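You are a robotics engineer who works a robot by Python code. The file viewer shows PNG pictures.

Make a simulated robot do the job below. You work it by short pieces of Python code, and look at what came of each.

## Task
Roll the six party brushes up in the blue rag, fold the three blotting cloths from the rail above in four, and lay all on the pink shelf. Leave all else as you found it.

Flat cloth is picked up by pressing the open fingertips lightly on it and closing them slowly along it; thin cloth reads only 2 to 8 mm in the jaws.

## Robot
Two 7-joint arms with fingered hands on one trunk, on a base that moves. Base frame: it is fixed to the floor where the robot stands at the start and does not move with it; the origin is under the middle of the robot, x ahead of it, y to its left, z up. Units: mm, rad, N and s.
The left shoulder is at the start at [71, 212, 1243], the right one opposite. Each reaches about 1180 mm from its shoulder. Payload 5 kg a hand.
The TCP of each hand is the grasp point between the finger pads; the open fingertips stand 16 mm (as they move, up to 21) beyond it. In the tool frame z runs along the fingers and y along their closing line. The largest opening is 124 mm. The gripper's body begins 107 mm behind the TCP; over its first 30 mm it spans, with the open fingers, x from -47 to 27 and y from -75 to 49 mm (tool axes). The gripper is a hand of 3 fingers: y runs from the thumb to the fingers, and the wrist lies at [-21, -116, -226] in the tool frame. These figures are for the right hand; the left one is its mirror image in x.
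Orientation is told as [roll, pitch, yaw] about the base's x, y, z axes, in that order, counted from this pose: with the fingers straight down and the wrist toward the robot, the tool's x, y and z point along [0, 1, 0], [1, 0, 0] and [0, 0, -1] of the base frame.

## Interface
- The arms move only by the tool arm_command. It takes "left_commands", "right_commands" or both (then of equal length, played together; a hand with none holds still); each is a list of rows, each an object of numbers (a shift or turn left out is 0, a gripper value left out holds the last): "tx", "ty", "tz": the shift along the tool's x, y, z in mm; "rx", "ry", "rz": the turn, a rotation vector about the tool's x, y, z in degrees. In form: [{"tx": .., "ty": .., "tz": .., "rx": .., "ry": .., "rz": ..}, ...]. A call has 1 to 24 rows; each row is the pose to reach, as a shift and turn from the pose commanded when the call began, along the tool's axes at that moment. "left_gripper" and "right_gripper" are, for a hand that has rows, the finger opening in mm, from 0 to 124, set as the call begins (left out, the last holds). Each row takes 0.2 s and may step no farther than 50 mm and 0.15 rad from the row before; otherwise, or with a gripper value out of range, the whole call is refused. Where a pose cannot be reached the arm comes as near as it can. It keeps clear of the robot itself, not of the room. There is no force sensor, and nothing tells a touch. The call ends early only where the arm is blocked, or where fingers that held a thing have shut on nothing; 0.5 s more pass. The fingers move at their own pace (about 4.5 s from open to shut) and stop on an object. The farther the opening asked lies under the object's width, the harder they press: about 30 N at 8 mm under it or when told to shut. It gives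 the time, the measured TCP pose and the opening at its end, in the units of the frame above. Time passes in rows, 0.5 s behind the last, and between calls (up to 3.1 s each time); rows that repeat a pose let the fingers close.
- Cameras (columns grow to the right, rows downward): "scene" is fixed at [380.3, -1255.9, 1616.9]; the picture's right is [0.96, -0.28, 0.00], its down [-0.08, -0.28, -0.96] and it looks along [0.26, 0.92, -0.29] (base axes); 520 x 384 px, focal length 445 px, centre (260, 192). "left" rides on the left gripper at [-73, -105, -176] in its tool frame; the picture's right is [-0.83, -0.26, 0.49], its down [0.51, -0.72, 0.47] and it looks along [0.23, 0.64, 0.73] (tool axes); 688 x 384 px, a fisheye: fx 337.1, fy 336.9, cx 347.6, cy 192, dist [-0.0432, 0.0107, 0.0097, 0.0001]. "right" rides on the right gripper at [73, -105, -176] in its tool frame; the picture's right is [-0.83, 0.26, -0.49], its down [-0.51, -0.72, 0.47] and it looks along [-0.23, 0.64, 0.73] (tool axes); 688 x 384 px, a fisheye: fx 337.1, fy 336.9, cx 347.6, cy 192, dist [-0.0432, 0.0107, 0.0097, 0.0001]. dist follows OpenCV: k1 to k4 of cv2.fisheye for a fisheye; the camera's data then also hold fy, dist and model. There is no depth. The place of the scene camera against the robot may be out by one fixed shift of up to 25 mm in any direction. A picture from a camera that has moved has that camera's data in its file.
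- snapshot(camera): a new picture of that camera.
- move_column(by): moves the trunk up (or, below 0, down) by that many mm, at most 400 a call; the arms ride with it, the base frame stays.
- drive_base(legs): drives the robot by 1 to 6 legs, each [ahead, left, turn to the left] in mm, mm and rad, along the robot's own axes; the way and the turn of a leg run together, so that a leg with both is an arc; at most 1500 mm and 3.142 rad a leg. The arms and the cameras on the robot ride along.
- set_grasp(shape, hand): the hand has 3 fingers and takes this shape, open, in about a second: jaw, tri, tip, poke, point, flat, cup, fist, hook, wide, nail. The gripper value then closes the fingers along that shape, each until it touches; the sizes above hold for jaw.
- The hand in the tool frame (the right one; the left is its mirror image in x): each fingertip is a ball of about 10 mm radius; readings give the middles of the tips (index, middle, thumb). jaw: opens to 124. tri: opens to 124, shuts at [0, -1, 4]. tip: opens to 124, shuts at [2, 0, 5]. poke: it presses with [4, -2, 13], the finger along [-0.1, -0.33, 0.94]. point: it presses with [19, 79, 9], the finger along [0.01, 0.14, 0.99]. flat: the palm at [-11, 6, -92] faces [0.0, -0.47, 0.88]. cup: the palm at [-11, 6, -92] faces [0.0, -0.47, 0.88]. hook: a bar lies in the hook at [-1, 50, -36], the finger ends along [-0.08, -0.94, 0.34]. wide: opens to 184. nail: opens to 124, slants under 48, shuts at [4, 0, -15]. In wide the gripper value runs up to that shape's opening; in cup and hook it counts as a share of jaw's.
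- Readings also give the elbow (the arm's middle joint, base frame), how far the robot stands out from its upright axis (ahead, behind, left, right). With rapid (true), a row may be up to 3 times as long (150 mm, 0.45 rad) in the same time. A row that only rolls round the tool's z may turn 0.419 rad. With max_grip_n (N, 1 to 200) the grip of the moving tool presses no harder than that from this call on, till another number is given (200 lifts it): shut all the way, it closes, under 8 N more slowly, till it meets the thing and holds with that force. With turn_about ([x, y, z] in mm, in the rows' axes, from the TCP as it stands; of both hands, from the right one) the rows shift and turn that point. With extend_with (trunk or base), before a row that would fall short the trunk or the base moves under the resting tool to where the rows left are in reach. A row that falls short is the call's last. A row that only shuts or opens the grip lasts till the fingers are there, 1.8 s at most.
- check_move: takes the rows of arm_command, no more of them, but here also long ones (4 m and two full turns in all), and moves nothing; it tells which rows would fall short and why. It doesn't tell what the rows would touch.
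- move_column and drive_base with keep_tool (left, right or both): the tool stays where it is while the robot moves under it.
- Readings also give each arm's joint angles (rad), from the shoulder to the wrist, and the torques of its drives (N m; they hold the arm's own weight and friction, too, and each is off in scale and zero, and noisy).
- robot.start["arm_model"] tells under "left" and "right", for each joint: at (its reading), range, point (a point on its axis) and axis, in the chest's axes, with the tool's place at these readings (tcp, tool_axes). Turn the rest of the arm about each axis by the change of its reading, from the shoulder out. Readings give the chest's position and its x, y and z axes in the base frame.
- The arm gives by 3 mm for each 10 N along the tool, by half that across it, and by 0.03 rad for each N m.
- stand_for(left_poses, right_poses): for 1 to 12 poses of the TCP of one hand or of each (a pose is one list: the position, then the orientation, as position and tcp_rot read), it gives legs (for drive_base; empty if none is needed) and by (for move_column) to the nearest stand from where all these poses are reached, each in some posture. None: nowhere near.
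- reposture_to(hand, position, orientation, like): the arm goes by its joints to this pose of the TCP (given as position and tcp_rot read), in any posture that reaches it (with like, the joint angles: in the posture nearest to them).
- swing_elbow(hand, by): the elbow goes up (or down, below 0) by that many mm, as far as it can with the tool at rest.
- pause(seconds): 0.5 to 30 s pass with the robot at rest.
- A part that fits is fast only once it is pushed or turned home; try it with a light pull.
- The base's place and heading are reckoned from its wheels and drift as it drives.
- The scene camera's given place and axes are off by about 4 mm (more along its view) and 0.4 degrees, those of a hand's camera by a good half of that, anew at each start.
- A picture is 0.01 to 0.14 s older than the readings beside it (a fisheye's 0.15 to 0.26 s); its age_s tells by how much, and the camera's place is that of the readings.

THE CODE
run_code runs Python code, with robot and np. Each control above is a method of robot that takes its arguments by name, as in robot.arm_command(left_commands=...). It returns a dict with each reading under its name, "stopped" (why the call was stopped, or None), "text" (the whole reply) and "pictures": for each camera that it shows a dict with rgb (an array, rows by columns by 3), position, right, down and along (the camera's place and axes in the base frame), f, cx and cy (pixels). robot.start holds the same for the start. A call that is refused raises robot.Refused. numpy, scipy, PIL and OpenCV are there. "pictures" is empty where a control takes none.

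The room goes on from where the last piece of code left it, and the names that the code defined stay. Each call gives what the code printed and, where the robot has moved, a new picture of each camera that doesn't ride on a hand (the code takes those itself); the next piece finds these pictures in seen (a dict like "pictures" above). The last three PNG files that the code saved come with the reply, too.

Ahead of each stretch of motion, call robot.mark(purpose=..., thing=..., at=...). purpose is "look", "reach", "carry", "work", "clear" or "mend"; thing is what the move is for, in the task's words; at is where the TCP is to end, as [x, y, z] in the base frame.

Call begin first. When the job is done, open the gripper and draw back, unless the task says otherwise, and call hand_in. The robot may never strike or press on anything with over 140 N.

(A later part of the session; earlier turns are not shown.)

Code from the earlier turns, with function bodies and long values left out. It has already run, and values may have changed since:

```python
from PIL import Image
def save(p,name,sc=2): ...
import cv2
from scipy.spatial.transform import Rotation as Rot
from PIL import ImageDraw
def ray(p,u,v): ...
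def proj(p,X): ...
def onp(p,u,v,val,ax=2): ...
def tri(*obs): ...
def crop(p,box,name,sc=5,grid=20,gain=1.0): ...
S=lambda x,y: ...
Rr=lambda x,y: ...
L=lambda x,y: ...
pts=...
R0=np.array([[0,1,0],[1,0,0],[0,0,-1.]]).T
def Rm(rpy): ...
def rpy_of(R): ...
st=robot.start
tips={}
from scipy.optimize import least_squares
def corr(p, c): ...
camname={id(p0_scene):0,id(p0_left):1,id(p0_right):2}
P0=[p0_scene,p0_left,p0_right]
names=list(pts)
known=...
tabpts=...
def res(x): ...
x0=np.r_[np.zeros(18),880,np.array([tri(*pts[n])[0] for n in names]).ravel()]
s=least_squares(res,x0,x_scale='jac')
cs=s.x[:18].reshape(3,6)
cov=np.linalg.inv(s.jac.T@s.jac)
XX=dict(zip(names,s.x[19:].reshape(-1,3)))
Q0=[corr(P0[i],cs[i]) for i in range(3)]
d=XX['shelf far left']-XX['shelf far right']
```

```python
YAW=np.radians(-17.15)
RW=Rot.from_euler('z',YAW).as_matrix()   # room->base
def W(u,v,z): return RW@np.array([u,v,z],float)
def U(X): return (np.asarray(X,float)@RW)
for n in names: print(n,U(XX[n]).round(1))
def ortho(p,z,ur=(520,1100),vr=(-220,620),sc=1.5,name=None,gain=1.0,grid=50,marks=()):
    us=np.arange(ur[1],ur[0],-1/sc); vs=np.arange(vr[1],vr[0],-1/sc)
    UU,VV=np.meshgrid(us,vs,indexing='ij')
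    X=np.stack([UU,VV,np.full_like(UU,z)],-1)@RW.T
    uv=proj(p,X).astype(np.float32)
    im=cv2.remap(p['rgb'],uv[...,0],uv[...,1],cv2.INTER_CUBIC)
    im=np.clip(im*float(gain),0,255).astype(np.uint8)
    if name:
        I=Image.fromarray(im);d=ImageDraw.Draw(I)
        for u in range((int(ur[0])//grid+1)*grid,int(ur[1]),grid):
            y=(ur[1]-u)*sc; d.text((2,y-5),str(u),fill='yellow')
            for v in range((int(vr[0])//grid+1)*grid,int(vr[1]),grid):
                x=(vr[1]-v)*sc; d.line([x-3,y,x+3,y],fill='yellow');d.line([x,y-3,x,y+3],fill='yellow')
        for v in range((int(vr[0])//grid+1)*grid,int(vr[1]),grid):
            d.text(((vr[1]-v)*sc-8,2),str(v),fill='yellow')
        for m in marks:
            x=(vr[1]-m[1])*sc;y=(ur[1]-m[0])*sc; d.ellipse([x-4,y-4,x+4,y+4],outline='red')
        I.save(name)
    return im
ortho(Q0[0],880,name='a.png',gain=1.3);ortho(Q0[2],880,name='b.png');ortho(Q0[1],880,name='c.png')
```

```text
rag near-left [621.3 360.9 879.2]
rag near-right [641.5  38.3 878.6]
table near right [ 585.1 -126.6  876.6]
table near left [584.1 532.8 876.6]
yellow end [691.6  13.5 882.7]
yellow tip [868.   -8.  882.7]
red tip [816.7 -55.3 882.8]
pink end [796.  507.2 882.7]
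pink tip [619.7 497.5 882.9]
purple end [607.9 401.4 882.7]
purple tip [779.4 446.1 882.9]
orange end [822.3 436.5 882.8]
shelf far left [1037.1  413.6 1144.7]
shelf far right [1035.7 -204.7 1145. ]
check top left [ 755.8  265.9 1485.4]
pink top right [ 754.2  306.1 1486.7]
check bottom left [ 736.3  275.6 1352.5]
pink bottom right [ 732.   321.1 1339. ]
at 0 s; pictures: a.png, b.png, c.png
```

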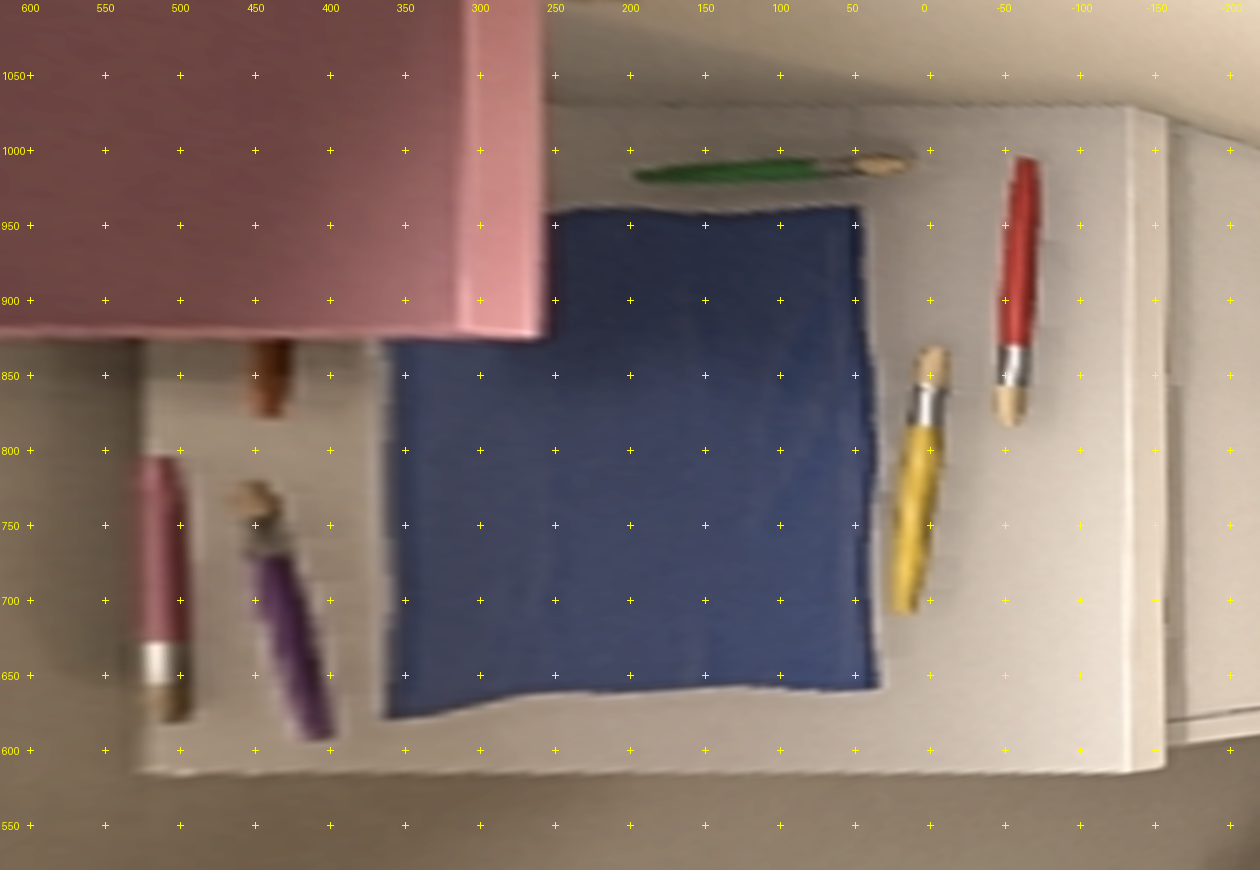

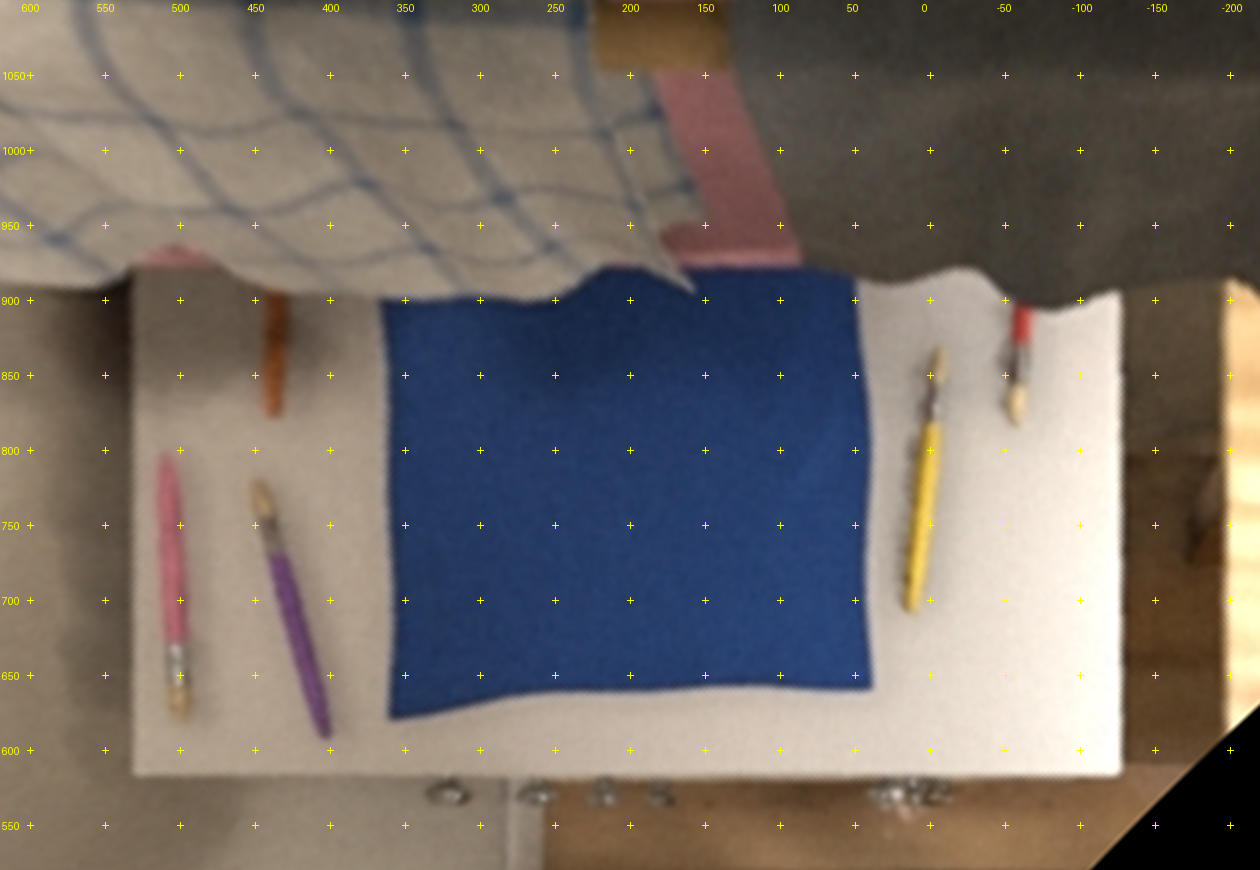

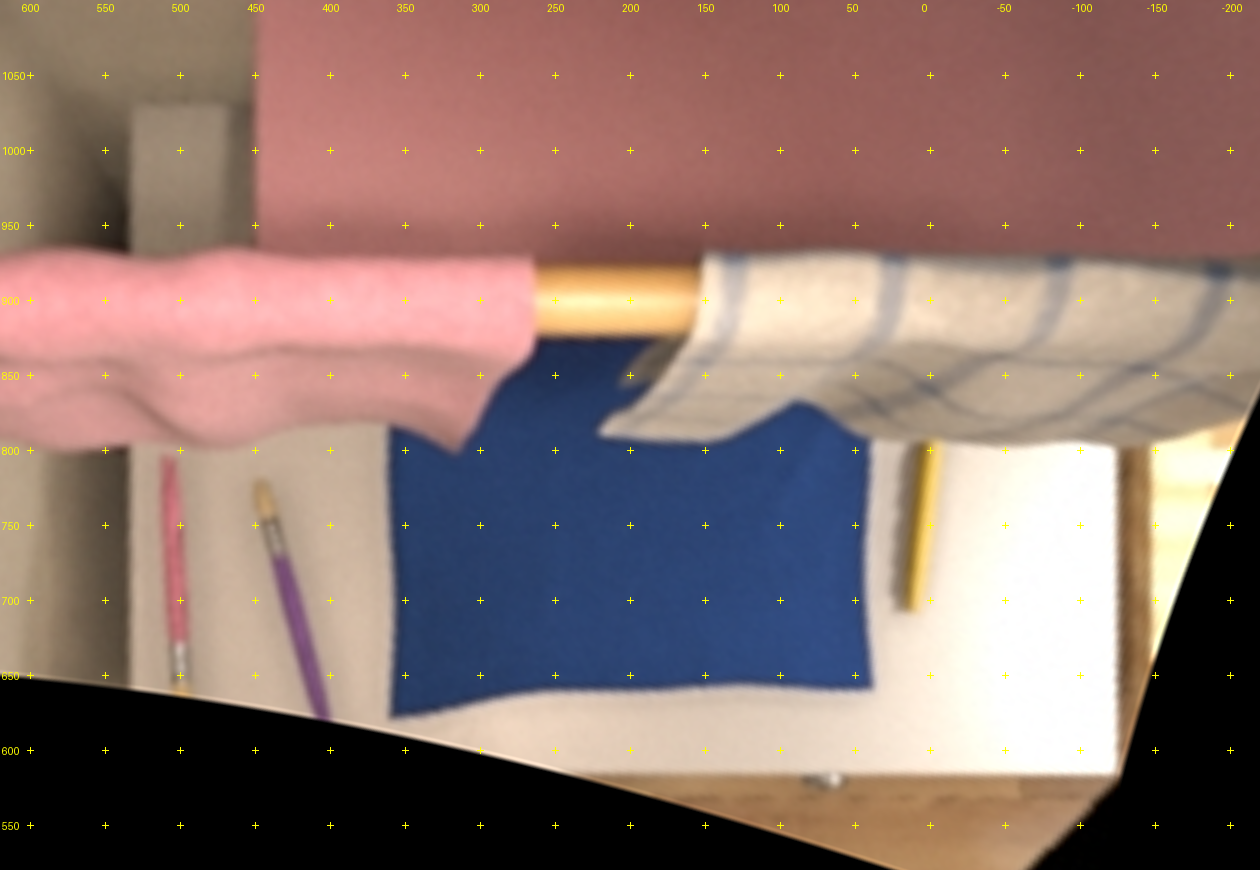

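```python
def onu(p,px,py,val,ax=0):
    o,d=ray(p,px,py);o=U(o);d=U(d);return (o+d*(val-o[ax])/d[ax]).round(1)
print('corner scene',onu(Q0[0],351,50,1037),onu(Q0[0],345,180,1037))
print('corner left',onu(Q0[1],165,0,1037),onu(Q0[1],380,212,1037))
print('corner right',onu(Q0[2],163,0,1037),onu(Q0[2],150,80,1037))
print('baseboard',onu(Q0[2],30,328,0,2),onu(Q0[2],85,272,0,2))
print('shelf front',onu(Q0[0],308,273.5,1145,2),onu(Q0[0],308,281,837,0))
print('rail end',U(tri((Q0[0],273.5,125),(Q0[2],402,349))[0]),tri((Q0[0],273.5,125),(Q0[2],402,349))[1])
print('rail far bracket',onu(Q0[0],350.5,92,1037),'near',onu(Q0[0],430,125,1037), 'left cam',onu(Q0[1],317,135,1037))
print('lamp plate',onu(Q0[0],452,97,1037))
vl=onu(Q0[0],452,97,1037)[1]
for nm,px in [('joint',(258,146)),('rim l',(165,178)),('rim r',(335,213))]:
    for dv in (0,100,-100): print(nm,onu(Q0[0],*px,vl+dv,1))
for px in [(345,384),(370,356),(410,350),(440,358),(470,380)]:
    print('lamp rim in right',onu(Q0[2],*px,1380,2),onu(Q0[2],*px,1420,2))
for px in [(497,300),(465,380)]: print('lamp arm',onu(Q0[2],*px,1480,2),onu(Q0[2],*px,1440,2))
for nm,px in [('check right top',(221,174)),('grey left top',(240,193)),('pink left',(57,0))]:
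    print(nm,onu(Q0[2],*px,750,0))
print('check right bottom',onu(Q0[2],194,223,735,0),'grey',onu(Q0[2],216,237,735,0),onu(Q0[2],290,322,735,0))
print('pink left bottom',onu(Q0[2],59,41,740,0))
print('shoulders',U([71,212,1243]),U([71,-212,1243]),'L',U(st['left_position']),U(st['left_elbow']),'R',U(st['right_position']),U(st['right_elbow']))
```

```text
corner scene [1037.   614.5 1622.1] [1037.   586.7 1141.9]
corner left [1037.   586.9 1795.2] [1037.   586.3 1190.4]
corner right [1037.   583.  1332.2] [1037.   585.8 1033.9]
baseboard [ 88.3 555.2   0. ] [542.2 572.6   0. ]
shelf front [ 825.9 -201.9 1145. ] [ 837.   -99.4 1072. ]
rail end [ 746.65973024 -264.38482793 1477.8       ] [0.5, 0.5]
rail far bracket [1037.   576.6 1476.1] near [1037.  -252.2 1476.8] left cam [1037.   566.7 1475. ]
lamp plate [1037.  -336.9 1534.8]
joint [ 720.1 -336.9 1452.9]
joint [ 718.  -236.9 1433.6]
joint [ 722.3 -436.9 1472.2]
rim l [ 558.1 -336.9 1396. ]
rim l [ 534.3 -236.9 1369.1]
rim l [ 582.  -436.9 1423. ]
rim r [ 856.3 -336.9 1333.1]
rim r [ 872.3 -236.9 1297.7]
rim r [ 840.2 -436.9 1368.5]
lamp rim in right [ 696.  -268.3 1380. ] [ 683.9 -249.9 1420. ]
lamp rim in right [ 755.4 -278.2 1380. ] [ 737.7 -258.9 1420. ]
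lamp rim in right [ 807.4 -335.7 1380. ] [ 784.8 -311.  1420. ]
lamp rim in right [ 832.2 -399.6 1380. ] [ 807.3 -369.  1420. ]
lamp rim in right [ 835.8 -489.4 1380. ] [ 810.5 -450.4 1420. ]
lamp arm [ 927.8 -392.1 1480. ] [ 971.9 -431.2 1440. ]
lamp arm [ 767.5 -382.3 1480. ] [ 792.1 -420.1 1440. ]
check right top [ 750.    33.7 1482.4]
grey left top [ 750.     1.8 1483.8]
pink left [ 750.   588.2 1421.8]
check right bottom [ 735.    42.7 1346.8] grey [7.3500e+02 7.0000e-01 1.3738e+03] [ 735.  -160.5 1330. ]
pink left bottom [ 740.   561.  1336.6]
shoulders [   5.32970813  223.50971838 1243.        ] [ 130.3564113  -181.63756779 1243.        ] L [ 743.30218688  427.80249997 1630.4       ] [ 317.2108757   433.72234245 1540.9       ] R [ 686.44460669 -111.64950492 1627.8       ] [ 382.12618732 -434.54227293 1563.9       ]
at 0 s; pictures: none, as the robot has not moved
```

```python
AM=st['arm_model']
state=dict(st)
def chest(s=None):
    s=s or state
    return np.array(s['chest position'],float),np.array(s['chest axes'],float).T
def rodr(a,t):
    K=np.array([[0,-a[2],a[1]],[a[2],0,-a[0]],[-a[1],a[0],0]]);return np.eye(3)+np.sin(t)*K+(1-np.cos(t))*K@K
AMn={h:dict(at=np.array(AM[h]['at']),pt=np.array(AM[h]['point']),ax=np.array(AM[h]['axis'])/np.linalg.norm(AM[h]['axis'],axis=1)[:,None],tcp=np.array(AM[h]['tcp']),R=Rot.from_matrix(np.array(AM[h]['tool_axes']).T).as_matrix(),rng=np.array(AM[h]['range'])) for h in ('left','right')}
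def fk(h,q,ch=None):
    m=AMn[h];cp,cR=ch or chest()
    R=cR.copy();t=cp.copy();P=[];A=[]
    for i in range(7):
        P.append(R@m['pt'][i]+t);A.append(R@m['ax'][i])
        Ri=rodr(m['ax'][i],q[i]-m['at'][i])
        t=t+R@(m['pt'][i]-Ri@m['pt'][i]);R=R@Ri
    return R@m['tcp']+t,R@m['R'],np.array(P),np.array(A)
for h in ('left','right'):
    p,R,P,A=fk(h,st[h+'_joint angles']);print(h,p.round(1),rpy_of(R).round(3));print(P.round(0));print(proj(Q0[0],P).round(0))
r=robot.check_move(right_commands=[{'ty':-200},{'ty':-200,'tz':500},{'ty':50,'tx':100,'tz':650,'rz':-70}])
print(r['text'],r.keys())
crop(p0_scene,(0,0,320,384),'a.png',3,gain=1.8)
```

```text
left [ 836.2  189.2 1630.5] [ 0.007  0.004 -0.005]
[[  71.  128. 1243.]
 [  71.  212. 1243.]
 [ 178.  254. 1328.]
 [ 431.  321. 1541.]
 [ 534.  308. 1643.]
 [ 721.  210. 1857.]
 [ 754.  210. 1813.]]
[[ 23. 185.]
 [ 29. 178.]
 [ 65. 146.]
 [141.  75.]
 [171.  43.]
 [233. -32.]
 [243. -15.]]
right [ 623.3 -308.9 1627.6] [-0.001  0.002 -0.002]
[[  71. -128. 1243.]
 [  71. -212. 1243.]
 [ 115. -314. 1334.]
 [ 237. -528. 1564.]
 [ 328. -485. 1669.]
 [ 508. -330. 1853.]
 [ 541. -330. 1809.]]
[[  0. 214.]
 [-10. 226.]
 [ -7. 198.]
 [ 20.  81.]
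 [ 82.   7.]
 [184. -91.]
 [203. -62.]]
right hand would fall short: row 2, 3 (row 2: joint 4 at its end (1 is at the shoulder); short by 126.0 mm and 0.0 rad; another posture of the arm reaches the last pose; with extend_with the robot looks for a place from which the rows are in reach)
right fingertips at the last pose, as now bent (base frame): [[688.0, -139.0, 974.0], [711.0, -147.0, 973.0], [647.0, -277.0, 976.0]] dict_keys(['stopped', 'text', 'right hand would fall short', 'right fingertips at the last pose, as now bent (base frame)', 'pictures'])
at 0 s; pictures: scene, a.png
```

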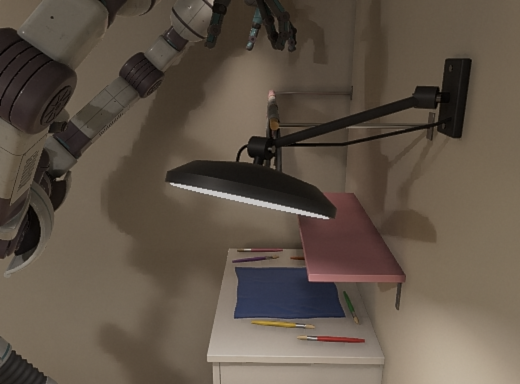

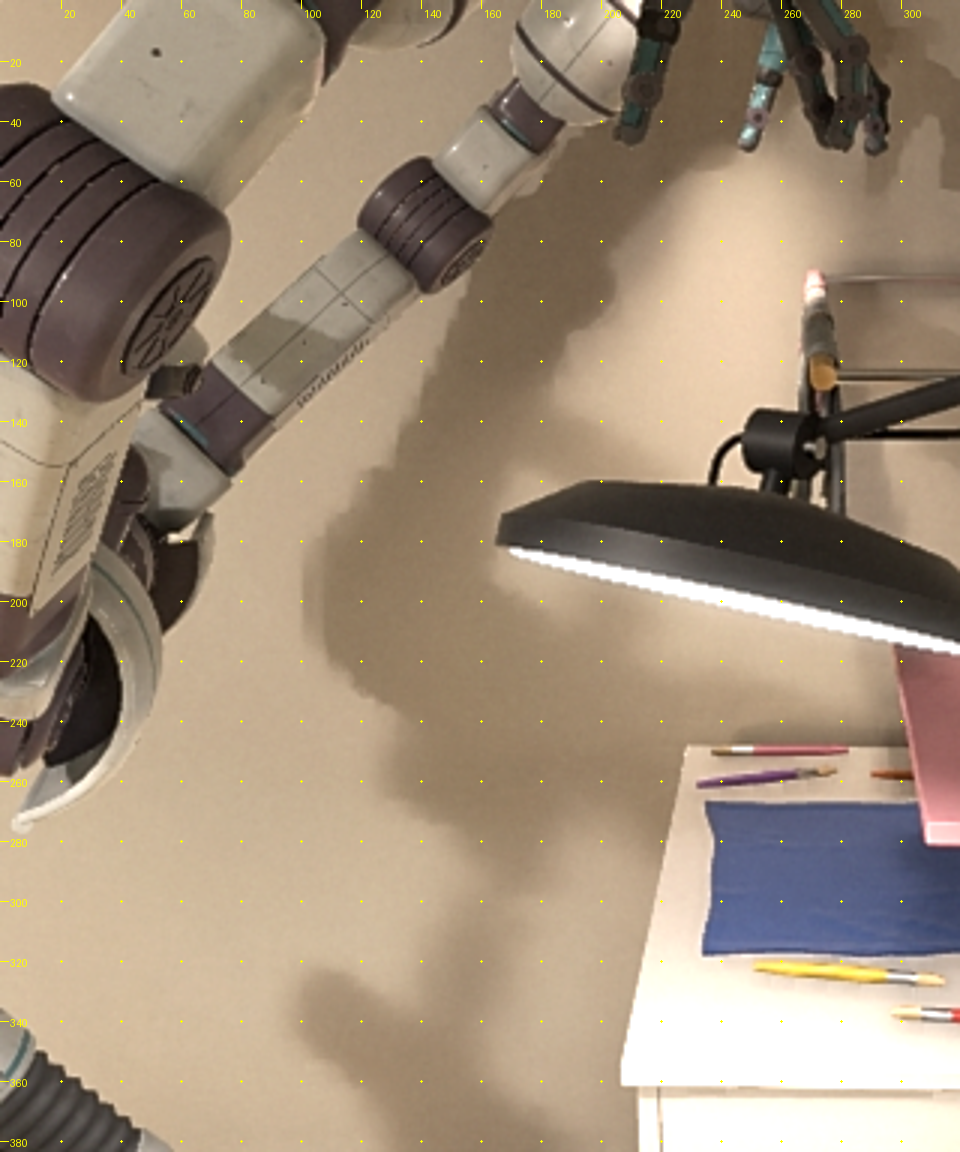

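```python
def ori(yaw=0,pitch=0,lean=0):
    """room frame. yaw about z; pitch>0: fingers point forward (wrist lower/back); lean>0: wrist to the hand-frame left (+x tool). returns R in base"""
    Rz=Rot.from_euler('z',yaw,degrees=True).as_matrix()
    Rp=Rot.from_euler('y',-pitch,degrees=True).as_matrix()
    Rl=Rot.from_euler('x',-lean,degrees=True).as_matrix()
    return RW@Rz@Rp@Rl@R0
def swivel(h,P):
    S,E,Wr=P[1],P[3],P[5];a=(Wr-S)/np.linalg.norm(Wr-S)
    dn=np.array([0,0,-1.]);dn=dn-a*(dn@a);dn/=np.linalg.norm(dn)
    out=np.cross(dn,a)*(-1 if h=='left' else 1)
    e=E-S;return np.degrees(np.arctan2(e@out,e@dn))
def ik(h,p,R,q0,sw=None,ch=None,it=60):
    q=np.array(q0,float)
    for k in range(it):
        pp,RR,P,A=fk(h,q,ch)
        e=np.r_[(p-pp)/300,Rot.from_matrix(R@RR.T).as_rotvec()]
        J=np.vstack([np.cross(A,pp-P).T/300,A.T])
        if sw is not None:
            s0=swivel(h,P);g=np.zeros(7)
            for i in range(4):
                q2=q.copy();q2[i]+=1e-4;g[i]=((swivel(h,fk(h,q2,ch)[2])-s0+180)%360-180)/57.3/1e-4
            J=np.vstack([J,g*.5]);e=np.r_[e,((sw-s0+180)%360-180)/57.3*.5]
        if np.abs(e).max()<2e-4:break
        dq=J.T@np.linalg.solve(J@J.T+1e-4*np.eye(len(e)),e)
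        q+=dq*min(1,0.4/np.abs(dq).max())
    return q,np.abs(e).max()
wrap=lambda q:(np.array(q)+np.pi)%(2*np.pi)-np.pi
def margin(h,q): r=AMn[h]['rng'];return np.minimum(q-r[:,0],r[:,1]-q)
def allik(h,p,R,sw,ch=None):
    sols=[];rs=np.random.RandomState(0);r=AMn[h]['rng']
    for k in range(10):
        q,e=ik(h,p,R,rs.uniform(r[:,0],r[:,1]),sw,ch)
        if e<1e-3:
            for a in (0,1):
              for b in (0,1):
                for c in (0,1):
                    z=q.copy()
                    if a: z[0]+=np.pi;z[1]=np.pi-z[1];z[2]+=np.pi
                    if b: z[2]+=np.pi;z[3]*=-1;z[4]+=np.pi
                    if c: z[4]+=np.pi;z[5]*=-1;z[6]+=np.pi
                    z,e2=ik(h,p,R,wrap(z),sw,ch);z=wrap(z)
                    if e2<1e-3 and margin(h,z).min()>-.25 and not any(np.abs(z-s).max()<.05 for s in sols): sols.append(z)
            break
    return sols
np.set_printoptions(suppress=True,linewidth=160)
for h in('left','right'): print(h,'swivel now',swivel(h,fk(h,st[h+'_joint angles'])[2]))
tests=[('right','yellow',(780,2,890),(83,0,0)),('right','place',(740,200,890),(0,0,0)),('right','pink',(720,502,890),(92,0,0)),('right','rollA',(690,140,900),(0,45,-20)),('right','rollB',(690,140,900),(0,-45,-20)),
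('left','pink',(720,502,890),(92,0,0)),('left','place',(740,200,890),(0,0,0)),('left','rollA',(690,260,900),(0,45,20)),('left','rollB',(690,260,900),(0,-45,20))]
for h,n,p,o in tests:
    for sw in (30,60,90,140):
        for q in allik(h,W(*p),ori(*o),sw):
            P=fk(h,q)[2];print(h,n,sw,q.round(2),'m',margin(h,q).min().round(2),'elb',U(P[3]).round(0),'wr',U(P[5]).round(0))
```

```text
1.81 -2.03  0.91 -1.04] m 0.09 elb [ 570. -131. 1428.] wr [ 624.  179. 1116.]
right place 140 [ 2.5   0.22 -2.47  1.81  1.11 -0.91  2.1 ] m 0.09 elb [ 570. -130. 1428.] wr [ 624.  179. 1116.]
right pink 30 [ 1.49 -0.15 -0.71  0.97 -2.24  1.32  2.54] m 0.25 elb [ 497.   33. 1020.] wr [ 745.  387. 1116.]
right pink 30 [ 1.49 -0.15 -0.71  0.97  0.9  -1.32 -0.6 ] m 0.25 elb [ 497.   33. 1020.] wr [ 745.  387. 1116.]
right pink 60 [ 1.67 -0.02 -1.17  0.97 -1.82  1.09  2.66] m 0.34 elb [ 550.   -9. 1086.] wr [ 745.  387. 1116.]
right pink 60 [ 1.67 -0.02 -1.17  0.97  1.32 -1.09 -0.48] m 0.39 elb [ 550.  -10. 1086.] wr [ 745.  387. 1116.]
right pink 90 [ 1.9   0.02 -1.64  0.97 -1.37  0.84  2.67] m 0.33 elb [ 576.  -18. 1176.] wr [ 745.  387. 1116.]
right pink 90 [ 1.9   0.02 -1.64  0.97  1.78 -0.84 -0.47] m 0.43 elb [ 576.  -18. 1176.] wr [ 745.  387. 1116.]
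right pink 140 [ 2.25 -0.14 -2.4   0.97 -0.24  0.54  2.22] m 0.16 elb [ 548.   44. 1315.] wr [ 745.  387. 1116.]
right pink 140 [ 2.25 -0.14 -2.4   0.97  2.9  -0.54 -0.92] m -0.04 elb [ 548.   44. 1315.] wr [ 745.  387. 1116.]
right rollA 30 [ 0.61  0.42 -0.61  2.18  2.51  0.98 -1.94] m 0.33 elb [ 269. -323.  806.] wr [463.  43. 963.]
right rollA 30 [ 0.61  0.42 -0.61  2.18 -0.64 -0.98  1.2 ] m 0.33 elb [ 269. -323.  806.] wr [463.  43. 963.]
right rollA 60 [ 1.01  0.72 -1.11  2.18  2.53  1.27 -1.51] m 0.33 elb [ 416. -396.  923.] wr [463.  43. 963.]
right rollA 60 [ 1.01  0.72 -1.11  2.18 -0.61 -1.27  1.63] m 0.33 elb [ 416. -396.  923.] wr [463.  43. 963.]
right rollA 90 [ 1.61  0.77 -1.8   2.18  2.67  1.52 -1.1 ] m 0.19 elb [ 538. -377. 1083.] wr [463.  43. 963.]
right rollA 90 [ 1.61  0.77 -1.8   2.18 -0.47 -1.52  2.04] m 0.33 elb [ 538. -377. 1083.] wr [463.  43. 963.]
right rollA 140 [ 2.29  0.3  -2.64  2.18 -0.06 -1.74  2.81] m -0.08 elb [ 602. -166. 1328.] wr [463.  43. 963.]
right rollA 140 [ 2.29  0.3  -2.64  2.18  3.08  1.74 -0.33] m -0.22 elb [ 602. -166. 1328.] wr [463.  43. 963.]
right rollB 30 [ 1.16  0.34 -0.42  1.67 -2.22  1.99 -1.95] m 0.01 elb [ 474. -226.  911.] wr [ 753.   43. 1127.]
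right rollB 30 [ 1.16  0.34 -0.42  1.67  0.92 -2.    1.19] m 0.01 elb [ 474. -226.  911.] wr [ 753.   43. 1127.]
right rollB 60 [ 1.42  0.63 -0.92  1.67 -1.84  1.64 -1.77] m 0.37 elb [ 532. -328. 1025.] wr [ 753.   43. 1127.]
right rollB 60 [ 1.42  0.63 -0.92  1.67  1.3  -1.64  1.37] m 0.37 elb [ 532. -328. 1025.] wr [ 753.   43. 1127.]
right rollB 90 [-1.27  2.39  1.56  1.67 -1.5   1.24 -1.73] m -0.12 elb [ 572. -358. 1181.] wr [ 753.   43. 1127.]
right rollB 90 [-1.27  2.39  1.56  1.67  1.64 -1.24  1.41] m -0.12 elb [ 572. -358. 1181.] wr [ 753.   43. 1127.]
right rollB 90 [ 1.87  0.75 -1.58  1.67 -1.5   1.24 -1.73] m 0.77 elb [ 572. -358. 1181.] wr [ 753.   43. 1127.]
right rollB 90 [ 1.87  0.75 -1.58  1.67  1.64 -1.24  1.41] m 0.77 elb [ 572. -358. 1181.] wr [ 753.   43. 1127.]
right rollB 140 [-0.63  2.71  0.56  1.67 -0.69  0.64 -2.1 ] m -0.14 elb [ 573. -238. 1419.] wr [ 753.   43. 1127.]
right rollB 140 [-0.63  2.71  0.56  1.67  2.45 -0.64  1.04] m -0.14 elb [ 573. -238. 1419.] wr [ 753.   43. 1127.]
right rollB 140 [ 2.52  0.43 -2.59  1.67 -0.69  0.64 -2.1 ] m -0.02 elb [ 573. -238. 1419.] wr [ 753.   43. 1127.]
right rollB 140 [ 2.52  0.44 -2.59  1.67  2.45 -0.64  1.04] m -0.02 elb [ 573. -238. 1419.] wr [ 753.   43. 1127.]
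left pink 30 [ 1.24  0.28 -0.47  1.48  2.99  2.08 -1.72] m -0.13 elb [302. 438. 933.] wr [ 703.  386. 1115.]
left pink 30 [ 1.24  0.28 -0.47  1.48 -0.15 -2.08  1.42] m -0.08 elb [302. 438. 933.] wr [ 703.  386. 1115.]
left pink 60 [ 1.48  0.54 -0.97  1.48 -2.72  2.03 -1.32] m -0.02 elb [ 296.  543. 1036.] wr [ 703.  386. 1115.]
left pink 60 [ 1.48  0.54 -0.97  1.48  0.42 -2.03  1.83] m -0.02 elb [ 296.  543. 1036.] wr [ 703.  386. 1115.]
left pink 90 [-1.27  2.5   1.56  1.48 -2.24  1.8  -1.01] m -0.12 elb [ 312.  586. 1175.] wr [ 703.  386. 1115.]
left pink 90 [-1.27  2.5   1.56  1.48  0.91 -1.8   2.13] m -0.12 elb [ 312.  586. 1175.] wr [ 703.  386. 1115.]
left pink 90 [ 1.87  0.64 -1.59  1.48 -2.24  1.8  -1.01] m 0.2 elb [ 312.  586. 1175.] wr [ 703.  386. 1115.]
left pink 90 [ 1.87  0.64 -1.59  1.48  0.91 -1.8   2.13] m 0.2 elb [ 312.  586. 1175.] wr [ 703.  386. 1115.]
left pink 140 [-0.71  2.78  0.6   1.48 -1.6   1.24 -0.81] m -0.21 elb [ 372.  496. 1389.] wr [ 703.  386. 1115.]
left pink 140 [-0.71  2.78  0.6   1.48  1.54 -1.24  2.33] m -0.21 elb [ 372.  496. 1389.] wr [ 703.  386. 1115.]
left pink 140 [ 2.43  0.37 -2.54  1.48 -1.6   1.24 -0.81] m 0.02 elb [ 372.  496. 1389.] wr [ 703.  386. 1115.]
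left pink 140 [ 2.43  0.37 -2.54  1.48  1.54 -1.24  2.33] m 0.02 elb [ 372.  496. 1389.] wr [ 703.  386. 1115.]
left place 30 [ 1.13  0.21 -0.62  1.79 -2.81  1.59 -2.72] m 0.06 elb [283. 390. 889.] wr [ 624.  221. 1115.]
left place 30 [ 1.13  0.21 -0.62  1.79  0.33 -1.59  0.42] m 0.42 elb [283. 390. 889.] wr [ 624.  221. 1115.]
left place 60 [ 1.44  0.47 -1.07  1.79 -2.52  1.4  -2.35] m 0.34 elb [ 308.  513. 1010.] wr [ 624.  221. 1115.]
left place 60 [ 1.44  0.47 -1.07  1.79  0.62 -1.4   0.79] m 0.61 elb [ 308.  513. 1010.] wr [ 624.  221. 1115.]
left place 90 [-1.26  2.59  1.5   1.79 -2.31  1.11 -2.02] m -0.11 elb [ 342.  558. 1174.] wr [ 624.  221. 1115.]
left place 90 [-1.26  2.59  1.5   1.79  0.83 -1.11  1.12] m -0.11 elb [ 342.  558. 1174.] wr [ 624.  221. 1115.]
left place 90 [ 1.88  0.55 -1.64  1.79 -2.31  1.11 -2.02] m 0.55 elb [ 342.  558. 1174.] wr [ 624.  221. 1115.]
left place 90 [ 1.88  0.55 -1.64  1.79  0.83 -1.11  1.12] m 0.72 elb [ 342.  558. 1174.] wr [ 624.  221. 1115.]
left place 140 [ 2.5   0.24 -2.48  1.79 -2.2   0.55 -1.42] m 0.08 elb [ 394.  438. 1426.] wr [ 624.  221. 1115.]
left place 140 [ 2.5   0.24 -2.48  1.79  0.94 -0.55  1.72] m 0.08 elb [ 394.  438. 1426.] wr [ 624.  221. 1115.]
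left rollA 30 [ 0.63  0.42 -0.34  2.01 -2.52  0.53 -3.01] m -0.01 elb [ 53. 429. 813.] wr [463. 357. 963.]
left rollA 30 [ 0.63  0.42 -0.34  2.01  0.62 -0.53  0.13] m 0.5 elb [ 53. 429. 813.] wr [463. 357. 963.]
left rollA 60 [ 0.91  0.78 -0.81  2.01  3.07  0.38 -1.98] m -0.21 elb [ 81. 577. 929.] wr [463. 357. 963.]
left rollA 60 [ 0.91  0.78 -0.81  2.01 -0.07 -0.39  1.16] m 0.5 elb [ 81. 577. 929.] wr [463. 357. 963.]
left rollA 90 [ 1.52  0.94 -1.58  2.01  2.47  0.57 -1.03] m 0.39 elb [ 156.  651. 1088.] wr [463. 357. 963.]
left rollA 90 [ 1.52  0.94 -1.58  2.01 -0.67 -0.57  2.12] m 0.5 elb [ 156.  651. 1088.] wr [463. 357. 963.]
left rollA 140 [-0.82  2.61  0.46  2.01  2.37  1.1  -0.26] m -0.04 elb [ 331.  565. 1331.] wr [463. 357. 963.]
left rollA 140 [-0.82  2.61  0.46  2.01 -0.77 -1.1   2.88] m -0.04 elb [ 331.  565. 1331.] wr [463. 357. 963.]
left rollA 140 [ 2.32  0.54 -2.68  2.01  2.37  1.1  -0.26] m -0.12 elb [ 331.  565. 1331.] wr [463. 357. 963.]
left rollA 140 [ 2.32  0.54 -2.68  2.01 -0.77 -1.1   2.88] m -0.12 elb [ 331.  565. 1331.] wr [463. 357. 963.]
left rollB 30 [ 1.34  0.21 -0.52  1.33 -2.23  2.05 -2.58] m -0.04 elb [345. 414. 963.] wr [ 753.  357. 1127.]
left rollB 30 [ 1.34  0.21 -0.52  1.33  0.91 -2.05  0.56] m -0.04 elb [345. 414. 963.] wr [ 753.  357. 1127.]
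left rollB 60 [ 1.56  0.43 -1.01  1.33 -1.78  1.75 -2.43] m 0.26 elb [ 342.  508. 1055.] wr [ 753.  357. 1127.]
left rollB 60 [ 1.56  0.43 -1.01  1.33  1.36 -1.75  0.71] m 0.26 elb [ 342.  508. 1055.] wr [ 753.  357. 1127.]
left rollB 90 [-1.24  2.63  1.55  1.33 -1.37  1.41 -2.43] m -0.09 elb [ 355.  545. 1182.] wr [ 753.  357. 1127.]
left rollB 90 [-1.24  2.63  1.55  1.33  1.77 -1.41  0.71] m -0.09 elb [ 356.  545. 1182.] wr [ 753.  357. 1127.]
left rollB 90 [ 1.9   0.52 -1.59  1.33 -1.37  1.41 -2.43] m 0.57 elb [ 355.  545. 1182.] wr [ 753.  357. 1127.]
left rollB 90 [ 1.9   0.52 -1.59  1.33  1.77 -1.41  0.71] m 0.59 elb [ 356.  545. 1182.] wr [ 753.  357. 1127.]
left rollB 140 [ 2.39  0.28 -2.5   1.33 -0.55  0.96 -2.76] m 0.06 elb [ 401.  461. 1375.] wr [ 753.  357. 1127.]
left rollB 140 [ 2.39  0.28 -2.5   1.33  2.59 -0.96  0.38] m 0.06 elb [ 401.  461. 1375.] wr [ 753.  357. 1127.]
at 0 s; pictures: none, as the robot has not moved
```

```python
ZT=877.
BOX={'back':([1037,-2000,0],[1200,2000,2500]),'leftwall':([-2000,586,0],[2000,800,2500]),
'table':([580,-127,0],[1037,533,ZT]),'shelf':([827,-204,1124],[1037,414,1145]),
'rail':([722,-266,1325],[775,586,1490]),'brR':([747,-258,1470],[1037,-246,1484]),'brL':([747,564,1470],[1037,576,1484]),
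'lamp':([565,-540,1340],[850,-245,1440]),'lamp2':([680,-430,1420],[1037,-330,1560]),'desk':([400,-1400,0],[1037,-200,790])}
def spheres(h,q,ch=None,op=60):
    p,R,P,A=fk(h,q,ch);S,E,Wr=P[1],P[3],P[5];m=1 if h=='right' else -1
    o=[('upper',S+(E-S)*t,60) for t in(.4,.7)]+[('elbow',E,88)]+[('fore',E+(Wr-E)*t,r) for t,r in((.25,55),(.5,75),(.65,72),(.82,55))]+[('wrist',Wr,58)]
    for n,t,r in [('flange',(-21,-80,-178),45),('body',(-10,-35,-125),42),('palm',(-8,10,-115),38),('cam',(73,-105,-176),28),('knuckle',(-4,25+op*.3,-65),25),('thumb',(0,-20-op*.3,-65),20)]:
        o.append((n,p+R@(np.array(t)*[m,1,1]),r))
    return o
def clear(h,q,ch=None,op=60,skip=()):
    best=(1e9,'','')
    for n,c,r in spheres(h,q,ch,op):
        c=U(c)
        for b,(lo,hi) in BOX.items():
            if b in skip: continue
            d=np.linalg.norm(np.maximum(0,np.maximum(np.array(lo)-c,c-np.array(hi))))-r
            if d<best[0]:best=(round(d),n,b)
    return best
def chest_at(du,dv,dyaw=0,dz=0):
    cp,cR=chest(st);Rz=Rot.from_euler('z',dyaw,degrees=True).as_matrix()
    return Rz@cp+W(du,dv,dz),Rz@cR
QN={'right':np.array([1.4,.5,-1.0,1.6,.6,-1.4,.6]),'left':np.array([1.4,.5,-1.0,1.6,.6,-1.4,.8])}
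tests=[('right','yellow',(780,2,890),(83,0,0)),('right','red',(885,-60,890),(88,0,22)),('right','green',(987,110,890),(0,10,-30)),('right','greenB',(987,110,890),(0,10,35)),('right','place',(740,200,890),(0,0,0)),('right','rollA',(690,140,900),(0,40,-20)),('right','rollB',(690,140,900),(0,-45,-20)),
('left','pink',(720,502,890),(92,0,0)),('left','purple',(700,424,890),(105,0,0)),('left','orange',(880,436,890),(90,0,22)),('left','place',(740,200,890),(0,0,0)),('left','rollA',(690,260,900),(0,40,20)),('left','rollB',(690,260,900),(0,-45,20))]
for stand in [(-80,-70,0),(-130,-40,-10)]:
    ch=chest_at(*stand);print(stand)
    for h,n,p,o in tests:
        s=''
        for sw in (30,60,90):
            q,e=ik(h,W(*p),ori(*o),QN[h],sw,ch)
            s+=f' | m{margin(h,q).min():.2f} {clear(h,q,ch,20)}' if e<1e-3 else ' | --'
        print(h,n,s)
```

```text
(-80, -70, 0)
right yellow  | m0.43 (-17, 'wrist', 'shelf') | m0.76 (-17, 'wrist', 'shelf') | m1.00 (-17, 'wrist', 'shelf')
right red  | m0.65 (-38, 'wrist', 'shelf') | m0.94 (-38, 'wrist', 'shelf') | m1.04 (-38, 'wrist', 'shelf')
right green  | m0.64 (4, 'knuckle', 'back') | m0.82 (4, 'knuckle', 'back') | m0.89 (4, 'knuckle', 'back')
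right greenB  | -- | -- | --
right place  | m0.32 (53, 'knuckle', 'table') | m0.41 (53, 'knuckle', 'table') | m0.62 (53, 'knuckle', 'table')
right rollA  | m0.56 (33, 'thumb', 'table') | m0.56 (33, 'thumb', 'table') | m0.56 (33, 'thumb', 'table')
right rollB  | m0.12 (16, 'wrist', 'shelf') | m0.42 (16, 'wrist', 'shelf') | m0.75 (16, 'wrist', 'shelf')
left pink  | m0.14 (28, 'knuckle', 'leftwall') | m0.18 (28, 'knuckle', 'leftwall') | m0.35 (21, 'elbow', 'leftwall')
left purple  | m-0.08 (37, 'cam', 'shelf') | m-0.03 (37, 'cam', 'shelf') | m0.16 (37, 'cam', 'shelf')
left orange  | m0.49 (3, 'wrist', 'shelf') | m0.62 (3, 'wrist', 'shelf') | m0.67 (3, 'wrist', 'shelf')
left place  | m0.55 (53, 'knuckle', 'table') | m0.74 (53, 'knuckle', 'table') | m0.93 (18, 'elbow', 'leftwall')
left rollA  | m0.74 (33, 'thumb', 'table') | m0.74 (-12, 'elbow', 'leftwall') | m0.74 (-78, 'elbow', 'leftwall')
left rollB  | m0.07 (16, 'wrist', 'shelf') | m0.28 (16, 'wrist', 'shelf') | m0.51 (16, 'wrist', 'shelf')
(-130, -40, -10)
right yellow  | m0.49 (-17, 'wrist', 'shelf') | m0.75 (-17, 'wrist', 'shelf') | m0.85 (-17, 'wrist', 'shelf')
right red  | m0.65 (-38, 'wrist', 'shelf') | m0.81 (-38, 'wrist', 'shelf') | m0.85 (-38, 'wrist', 'shelf')
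right green  | m0.23 (4, 'knuckle', 'back') | m0.23 (4, 'knuckle', 'back') | m0.23 (4, 'knuckle', 'back')
right greenB  | -- | -- | --
right place  | m0.34 (53, 'knuckle', 'table') | m0.51 (53, 'knuckle', 'table') | m0.56 (53, 'knuckle', 'table')
right rollA  | m0.62 (33, 'thumb', 'table') | m0.73 (33, 'thumb', 'table') | m0.73 (33, 'thumb', 'table')
right rollB  | m0.21 (16, 'wrist', 'shelf') | m0.44 (16, 'wrist', 'shelf') | m0.66 (16, 'wrist', 'shelf')
left pink  | m0.13 (28, 'knuckle', 'leftwall') | m0.17 (28, 'knuckle', 'leftwall') | m0.34 (11, 'elbow', 'leftwall')
left purple  | m-0.08 (37, 'cam', 'shelf') | m-0.04 (37, 'cam', 'shelf') | m0.15 (37, 'cam', 'shelf')
left orange  | m0.61 (3, 'wrist', 'shelf') | m0.62 (3, 'wrist', 'shelf') | m0.69 (3, 'wrist', 'shelf')
left place  | m0.55 (53, 'knuckle', 'table') | m0.74 (50, 'elbow', 'leftwall') | m0.98 (11, 'elbow', 'leftwall')
left rollA  | m0.75 (33, 'thumb', 'table') | m0.74 (-31, 'elbow', 'leftwall') | m0.74 (-88, 'elbow', 'leftwall')
left rollB  | m0.09 (16, 'wrist', 'shelf') | m0.29 (16, 'wrist', 'shelf') | m0.52 (16, 'wrist', 'shelf')
at 0 s; pictures: none, as the robot has not moved
```

```python
ch=chest_at(-90,-70)
q0=np.array(st['right_joint angles'])
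def jpath(h,qa,qb,ch=None,n=16,show=True):
    pa=fk(h,qa,ch)[0];pb=fk(h,qb,ch)[0];dev=0;cl=(1e9,)
    for t in np.linspace(0,1,n):
        q=qa+(qb-qa)*t;p,R,P,A=fk(h,q,ch);d=pb-pa;s=np.clip((p-pa)@d/(d@d),0,1);dv=np.linalg.norm(p-pa-s*d);dev=max(dev,dv)
        c=clear(h,q,ch,124);cl=min(cl,c)
        if show:print(round(t,2),U(p).round(0),'elb',U(P[3]).round(0),round(dv),c)
    return round(dev),cl
for p,o in [((560,-60,1100),(40,0,0)),((520,-150,1250),(0,20,0)),((680,0,1000),(83,0,15)),((450,-300,1300),(0,0,0))]:
    for sw in (50,90,120):
        q,e=ik('right',W(*p),ori(*o),QN['right'],sw,ch)
        print(p,o,sw,q.round(2),jpath('right',q0,q,ch,show=False))
q,e=ik('right',W(560,-60,1100),ori(40,0,0),QN['right'],60,ch);jpath('right',q0,q,ch)
q0l=np.array(st['left_joint angles'])
for p,o in [((560,330,1100),(40,0,0)),((560,330,1250),(20,0,0)),((600,400,1020),(80,0,0))]:
    for sw in (40,70):
        q,e=ik('left',W(*p),ori(*o),QN['left'],sw,ch)
        print(p,o,sw,q.round(2),jpath('left',q0l,q,ch,show=False))
```

```text
(560, -60, 1100) (40, 0, 0) 50 [ 1.33  0.79 -0.47  2.25  1.05 -1.76  0.55] (387, (-51, 'wrist', 'lamp'))
(560, -60, 1100) (40, 0, 0) 90 [ 2.25  1.13 -1.6   2.25  1.29 -1.16  0.81] (288, (-51, 'wrist', 'lamp'))
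(560, -60, 1100) (40, 0, 0) 120 [ 3.01  0.9  -2.53  2.25  1.4  -0.69  0.94] (215, (-58, 'wrist', 'lamp'))
(520, -150, 1250) (0, 20, 0) 50 [ 1.58  0.81 -0.42  2.52  0.75 -2.25  1.08] (325, (-40, 'body', 'lamp'))
(520, -150, 1250) (0, 20, 0) 90 [ 2.61  1.19 -1.62  2.52  1.09 -1.7   1.52] (255, (-20, 'thumb', 'lamp'))
(520, -150, 1250) (0, 20, 0) 120 [ 3.47  0.92 -2.59  2.52  1.18 -1.23  1.74] (210, (-28, 'cam', 'lamp'))
(680, 0, 1000) (83, 0, 15) 50 [ 1.31  0.68 -0.59  1.87  1.13 -1.42 -0.46] (500, (-38, 'palm', 'lamp'))
(680, 0, 1000) (83, 0, 15) 90 [ 2.    0.95 -1.57  1.87  1.46 -0.87 -0.29] (393, (-48, 'wrist', 'lamp'))
(680, 0, 1000) (83, 0, 15) 120 [ 2.59  0.79 -2.36  1.87  1.78 -0.43 -0.32] (310, (-45, 'flange', 'lamp'))
(450, -300, 1300) (0, 0, 0) 50 [ 1.65  1.27 -0.23  2.37  1.52 -2.14  1.12] (364, (-21, 'knuckle', 'lamp'))
(450, -300, 1300) (0, 0, 0) 90 [ 4.11  1.21 -2.98  2.37  1.73 -1.47  1.08] (379, (-20, 'knuckle', 'lamp'))
(450, -300, 1300) (0, 0, 0) 120 [ 4.14  0.75 -3.24  2.37  1.93 -0.99  0.95] (241, (1, 'cam', 'lamp'))
0.0 [ 597. -181. 1628.] elb [ 292. -504. 1564.] 0 (186, 'knuckle', 'lamp2')
0.07 [ 598. -179. 1635.] elb [ 265. -548. 1546.] 8 (171, 'knuckle', 'lamp2')
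0.13 [ 598. -182. 1654.] elb [ 241. -588. 1520.] 26 (154, 'knuckle', 'lamp2')
0.2 [ 599. -196. 1682.] elb [ 221. -623. 1488.] 57 (136, 'knuckle', 'lamp2')
0.27 [ 605. -228. 1714.] elb [ 206. -652. 1449.] 98 (117, 'knuckle', 'lamp2')
0.33 [ 620. -277. 1737.] elb [ 196. -675. 1407.] 147 (93, 'palm', 'lamp2')
0.4 [ 646. -339. 1740.] elb [ 193. -690. 1362.] 200 (59, 'palm', 'lamp2')
0.47 [ 683. -401. 1714.] elb [ 197. -699. 1315.] 251 (17, 'palm', 'lamp2')
0.53 [ 727. -446. 1656.] elb [ 208. -700. 1270.] 297 (-25, 'palm', 'lamp2')
0.6 [ 770. -461. 1571.] elb [ 225. -694. 1226.] 334 (-38, 'palm', 'lamp2')
0.67 [ 801. -438. 1469.] elb [ 248. -680. 1187.] 354 (-46, 'wrist', 'lamp')
0.73 [ 809. -377. 1365.] elb [ 275. -660. 1154.] 337 (-49, 'wrist', 'lamp')
0.8 [ 788. -291. 1271.] elb [ 307. -633. 1127.] 283 (-46, 'wrist', 'lamp')
0.87 [ 735. -197. 1194.] elb [ 340. -601. 1108.] 201 (-33, 'wrist', 'lamp')
0.93 [ 655. -115. 1138.] elb [ 374. -563. 1097.] 102 (0, 'wrist', 'lamp')
1.0 [ 560.  -60. 1100.] elb [ 408. -521. 1095.] 0 (58, 'fore', 'lamp')
(560, 330, 1100) (40, 0, 0) 40 [ 1.4   0.48 -0.52  1.99  0.42 -2.13  0.92] (102, (-38, 'palm', 'rail'))
(560, 330, 1100) (40, 0, 0) 70 [ 1.77  0.78 -1.05  1.99  0.85 -1.86  1.32] (81, (-60, 'elbow', 'leftwall'))
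(560, 330, 1250) (20, 0, 0) 40 [ 1.68  0.52 -0.49  1.89  0.76 -2.1   0.7 ] (79, (-25, 'knuckle', 'rail'))
(560, 330, 1250) (20, 0, 0) 70 [ 2.03  0.81 -1.04  1.89  1.15 -1.74  0.97] (55, (-70, 'elbow', 'leftwall'))
(600, 400, 1020) (80, 0, 0) 40 [ 1.39  0.42 -0.58  1.71  0.11 -2.24  1.35] (97, (-38, 'palm', 'rail'))
(600, 400, 1020) (80, 0, 0) 70 [ 1.72  0.67 -1.12  1.71  0.7  -2.08  1.8 ] (73, (-35, 'palm', 'rail'))
at 0 s; pictures: none, as the robot has not moved
```

```python
import itertools,time
t0=time.time();out=[]
for u,v,z,pt,yw,sw in itertools.product((450,560),(-200,-60,80),(1150,1350,1550,1700),(20,50,80),(0,40),(45,80)):
    q,e=ik('right',W(u,v,z),ori(yw,pt,0),QN['right'],sw,ch,it=30)
    if e>1e-3 or margin('right',q).min()<.1: continue
    dev,cl=jpath('right',q0,q,ch,n=12,show=False)
    out.append((dev,cl,(u,v,z,pt,yw,sw),q.round(2)))
print(time.time()-t0,len(out))
for o in sorted(out,key=lambda o:-o[1][0])[:14]:print(o)
print()
for o in sorted(out,key=lambda o:o[0])[:10]:print(o)
```

```text
4.727128505706787 81
(400, (186, 'knuckle', 'lamp2'), (450, -200, 1550, 50, 40, 45), array([ 2.25,  1.45, -0.64,  2.28,  1.54, -1.1 ,  0.67]))
(302, (186, 'knuckle', 'lamp2'), (450, -200, 1550, 50, 40, 80), array([ 1.29,  2.03,  0.04,  2.28,  1.83, -0.53,  0.59]))
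(287, (186, 'knuckle', 'lamp2'), (450, -200, 1700, 80, 40, 45), array([ 2.42,  1.42, -0.8 ,  2.24,  1.07, -0.75,  0.96]))
(145, (186, 'knuckle', 'lamp2'), (450, -200, 1700, 80, 40, 80), array([ 1.22,  2.03,  0.13,  2.24,  0.62, -0.29,  1.72]))
(532, (143, 'thumb', 'lamp2'), (450, -200, 1550, 20, 40, 45), array([ 2.58,  1.16, -0.89,  1.99,  1.78, -1.67,  0.59]))
(491, (139, 'fore', 'lamp'), (560, -200, 1700, 50, 40, 45), array([ 2.64,  1.16, -0.99,  1.8 ,  1.54, -1.17,  0.45]))
(311, (132, 'fore', 'lamp'), (560, -200, 1700, 80, 40, 45), array([ 2.02,  1.26, -0.5 ,  2.08,  1.03, -0.7 ,  0.75]))
(396, (109, 'thumb', 'lamp'), (560, -200, 1550, 50, 40, 45), array([ 1.91,  1.28, -0.4 ,  2.12,  1.41, -1.12,  0.51]))
(652, (73, 'fore', 'lamp'), (560, -200, 1700, 20, 40, 45), array([ 2.76,  0.89, -1.03,  1.42,  1.66, -1.74,  0.31]))
(325, (71, 'knuckle', 'lamp'), (450, -200, 1350, 20, 40, 45), array([ 1.53,  1.25, -0.06,  2.39,  1.61, -1.59,  0.63]))
(213, (70, 'thumb', 'lamp'), (560, -200, 1550, 80, 40, 45), array([ 1.14,  1.21,  0.2 ,  2.32,  0.85, -0.63,  0.78]))
(71, (70, 'thumb', 'lamp'), (560, -200, 1550, 80, 40, 80), array([ 1.28,  1.75, -0.25,  2.32, -0.02, -0.35,  1.96]))
(558, (65, 'thumb', 'lamp2'), (560, -200, 1550, 20, 40, 45), array([ 2.37,  1.06, -0.77,  1.81,  1.61, -1.67,  0.42]))
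(286, (64, 'thumb', 'lamp'), (450, -60, 1350, 20, 40, 80), array([ 2.57,  1.18, -1.3 ,  2.4 ,  1.49, -1.29,  0.96]))

(71, (70, 'thumb', 'lamp'), (560, -200, 1550, 80, 40, 80), array([ 1.28,  1.75, -0.25,  2.32, -0.02, -0.35,  1.96]))
(118, (10, 'thumb', 'lamp'), (560, -200, 1350, 50, 40, 80), array([ 1.82,  1.74, -0.9 ,  2.4 ,  1.12, -0.46,  0.79]))
(129, (-42, 'body', 'lamp'), (560, -200, 1150, 20, 40, 80), array([ 0.11,  1.5 ,  0.61,  2.39,  1.28, -0.88,  0.51]))
(145, (186, 'knuckle', 'lamp2'), (450, -200, 1700, 80, 40, 80), array([ 1.22,  2.03,  0.13,  2.24,  0.62, -0.29,  1.72]))
(189, (-28, 'cam', 'lamp'), (560, 80, 1350, 50, 40, 80), array([ 2.1 ,  0.95, -1.18,  2.38,  0.55, -1.12,  1.24]))
(198, (-5, 'thumb', 'lamp'), (560, -200, 1350, 50, 40, 45), array([ 0.82,  1.13,  0.41,  2.4 ,  1.21, -1.  ,  0.44]))
(201, (16, 'cam', 'lamp'), (560, -60, 1550, 80, 40, 80), array([ 2.51,  1.3 , -1.43,  2.36,  0.17, -0.71,  1.63]))
(213, (70, 'thumb', 'lamp'), (560, -200, 1550, 80, 40, 45), array([ 1.14,  1.21,  0.2 ,  2.32,  0.85, -0.63,  0.78]))
(213, (-42, 'body', 'lamp'), (560, -60, 1150, 20, 40, 80), array([ 1.83,  1.24, -1.12,  2.4 ,  1.  , -1.08,  0.87]))
(216, (-18, 'cam', 'lamp'), (560, 80, 1550, 80, 40, 80), array([ 2.24,  0.92, -1.17,  2.29,  0.12, -1.  ,  1.48]))
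at 0 s; pictures: none, as the robot has not moved
```

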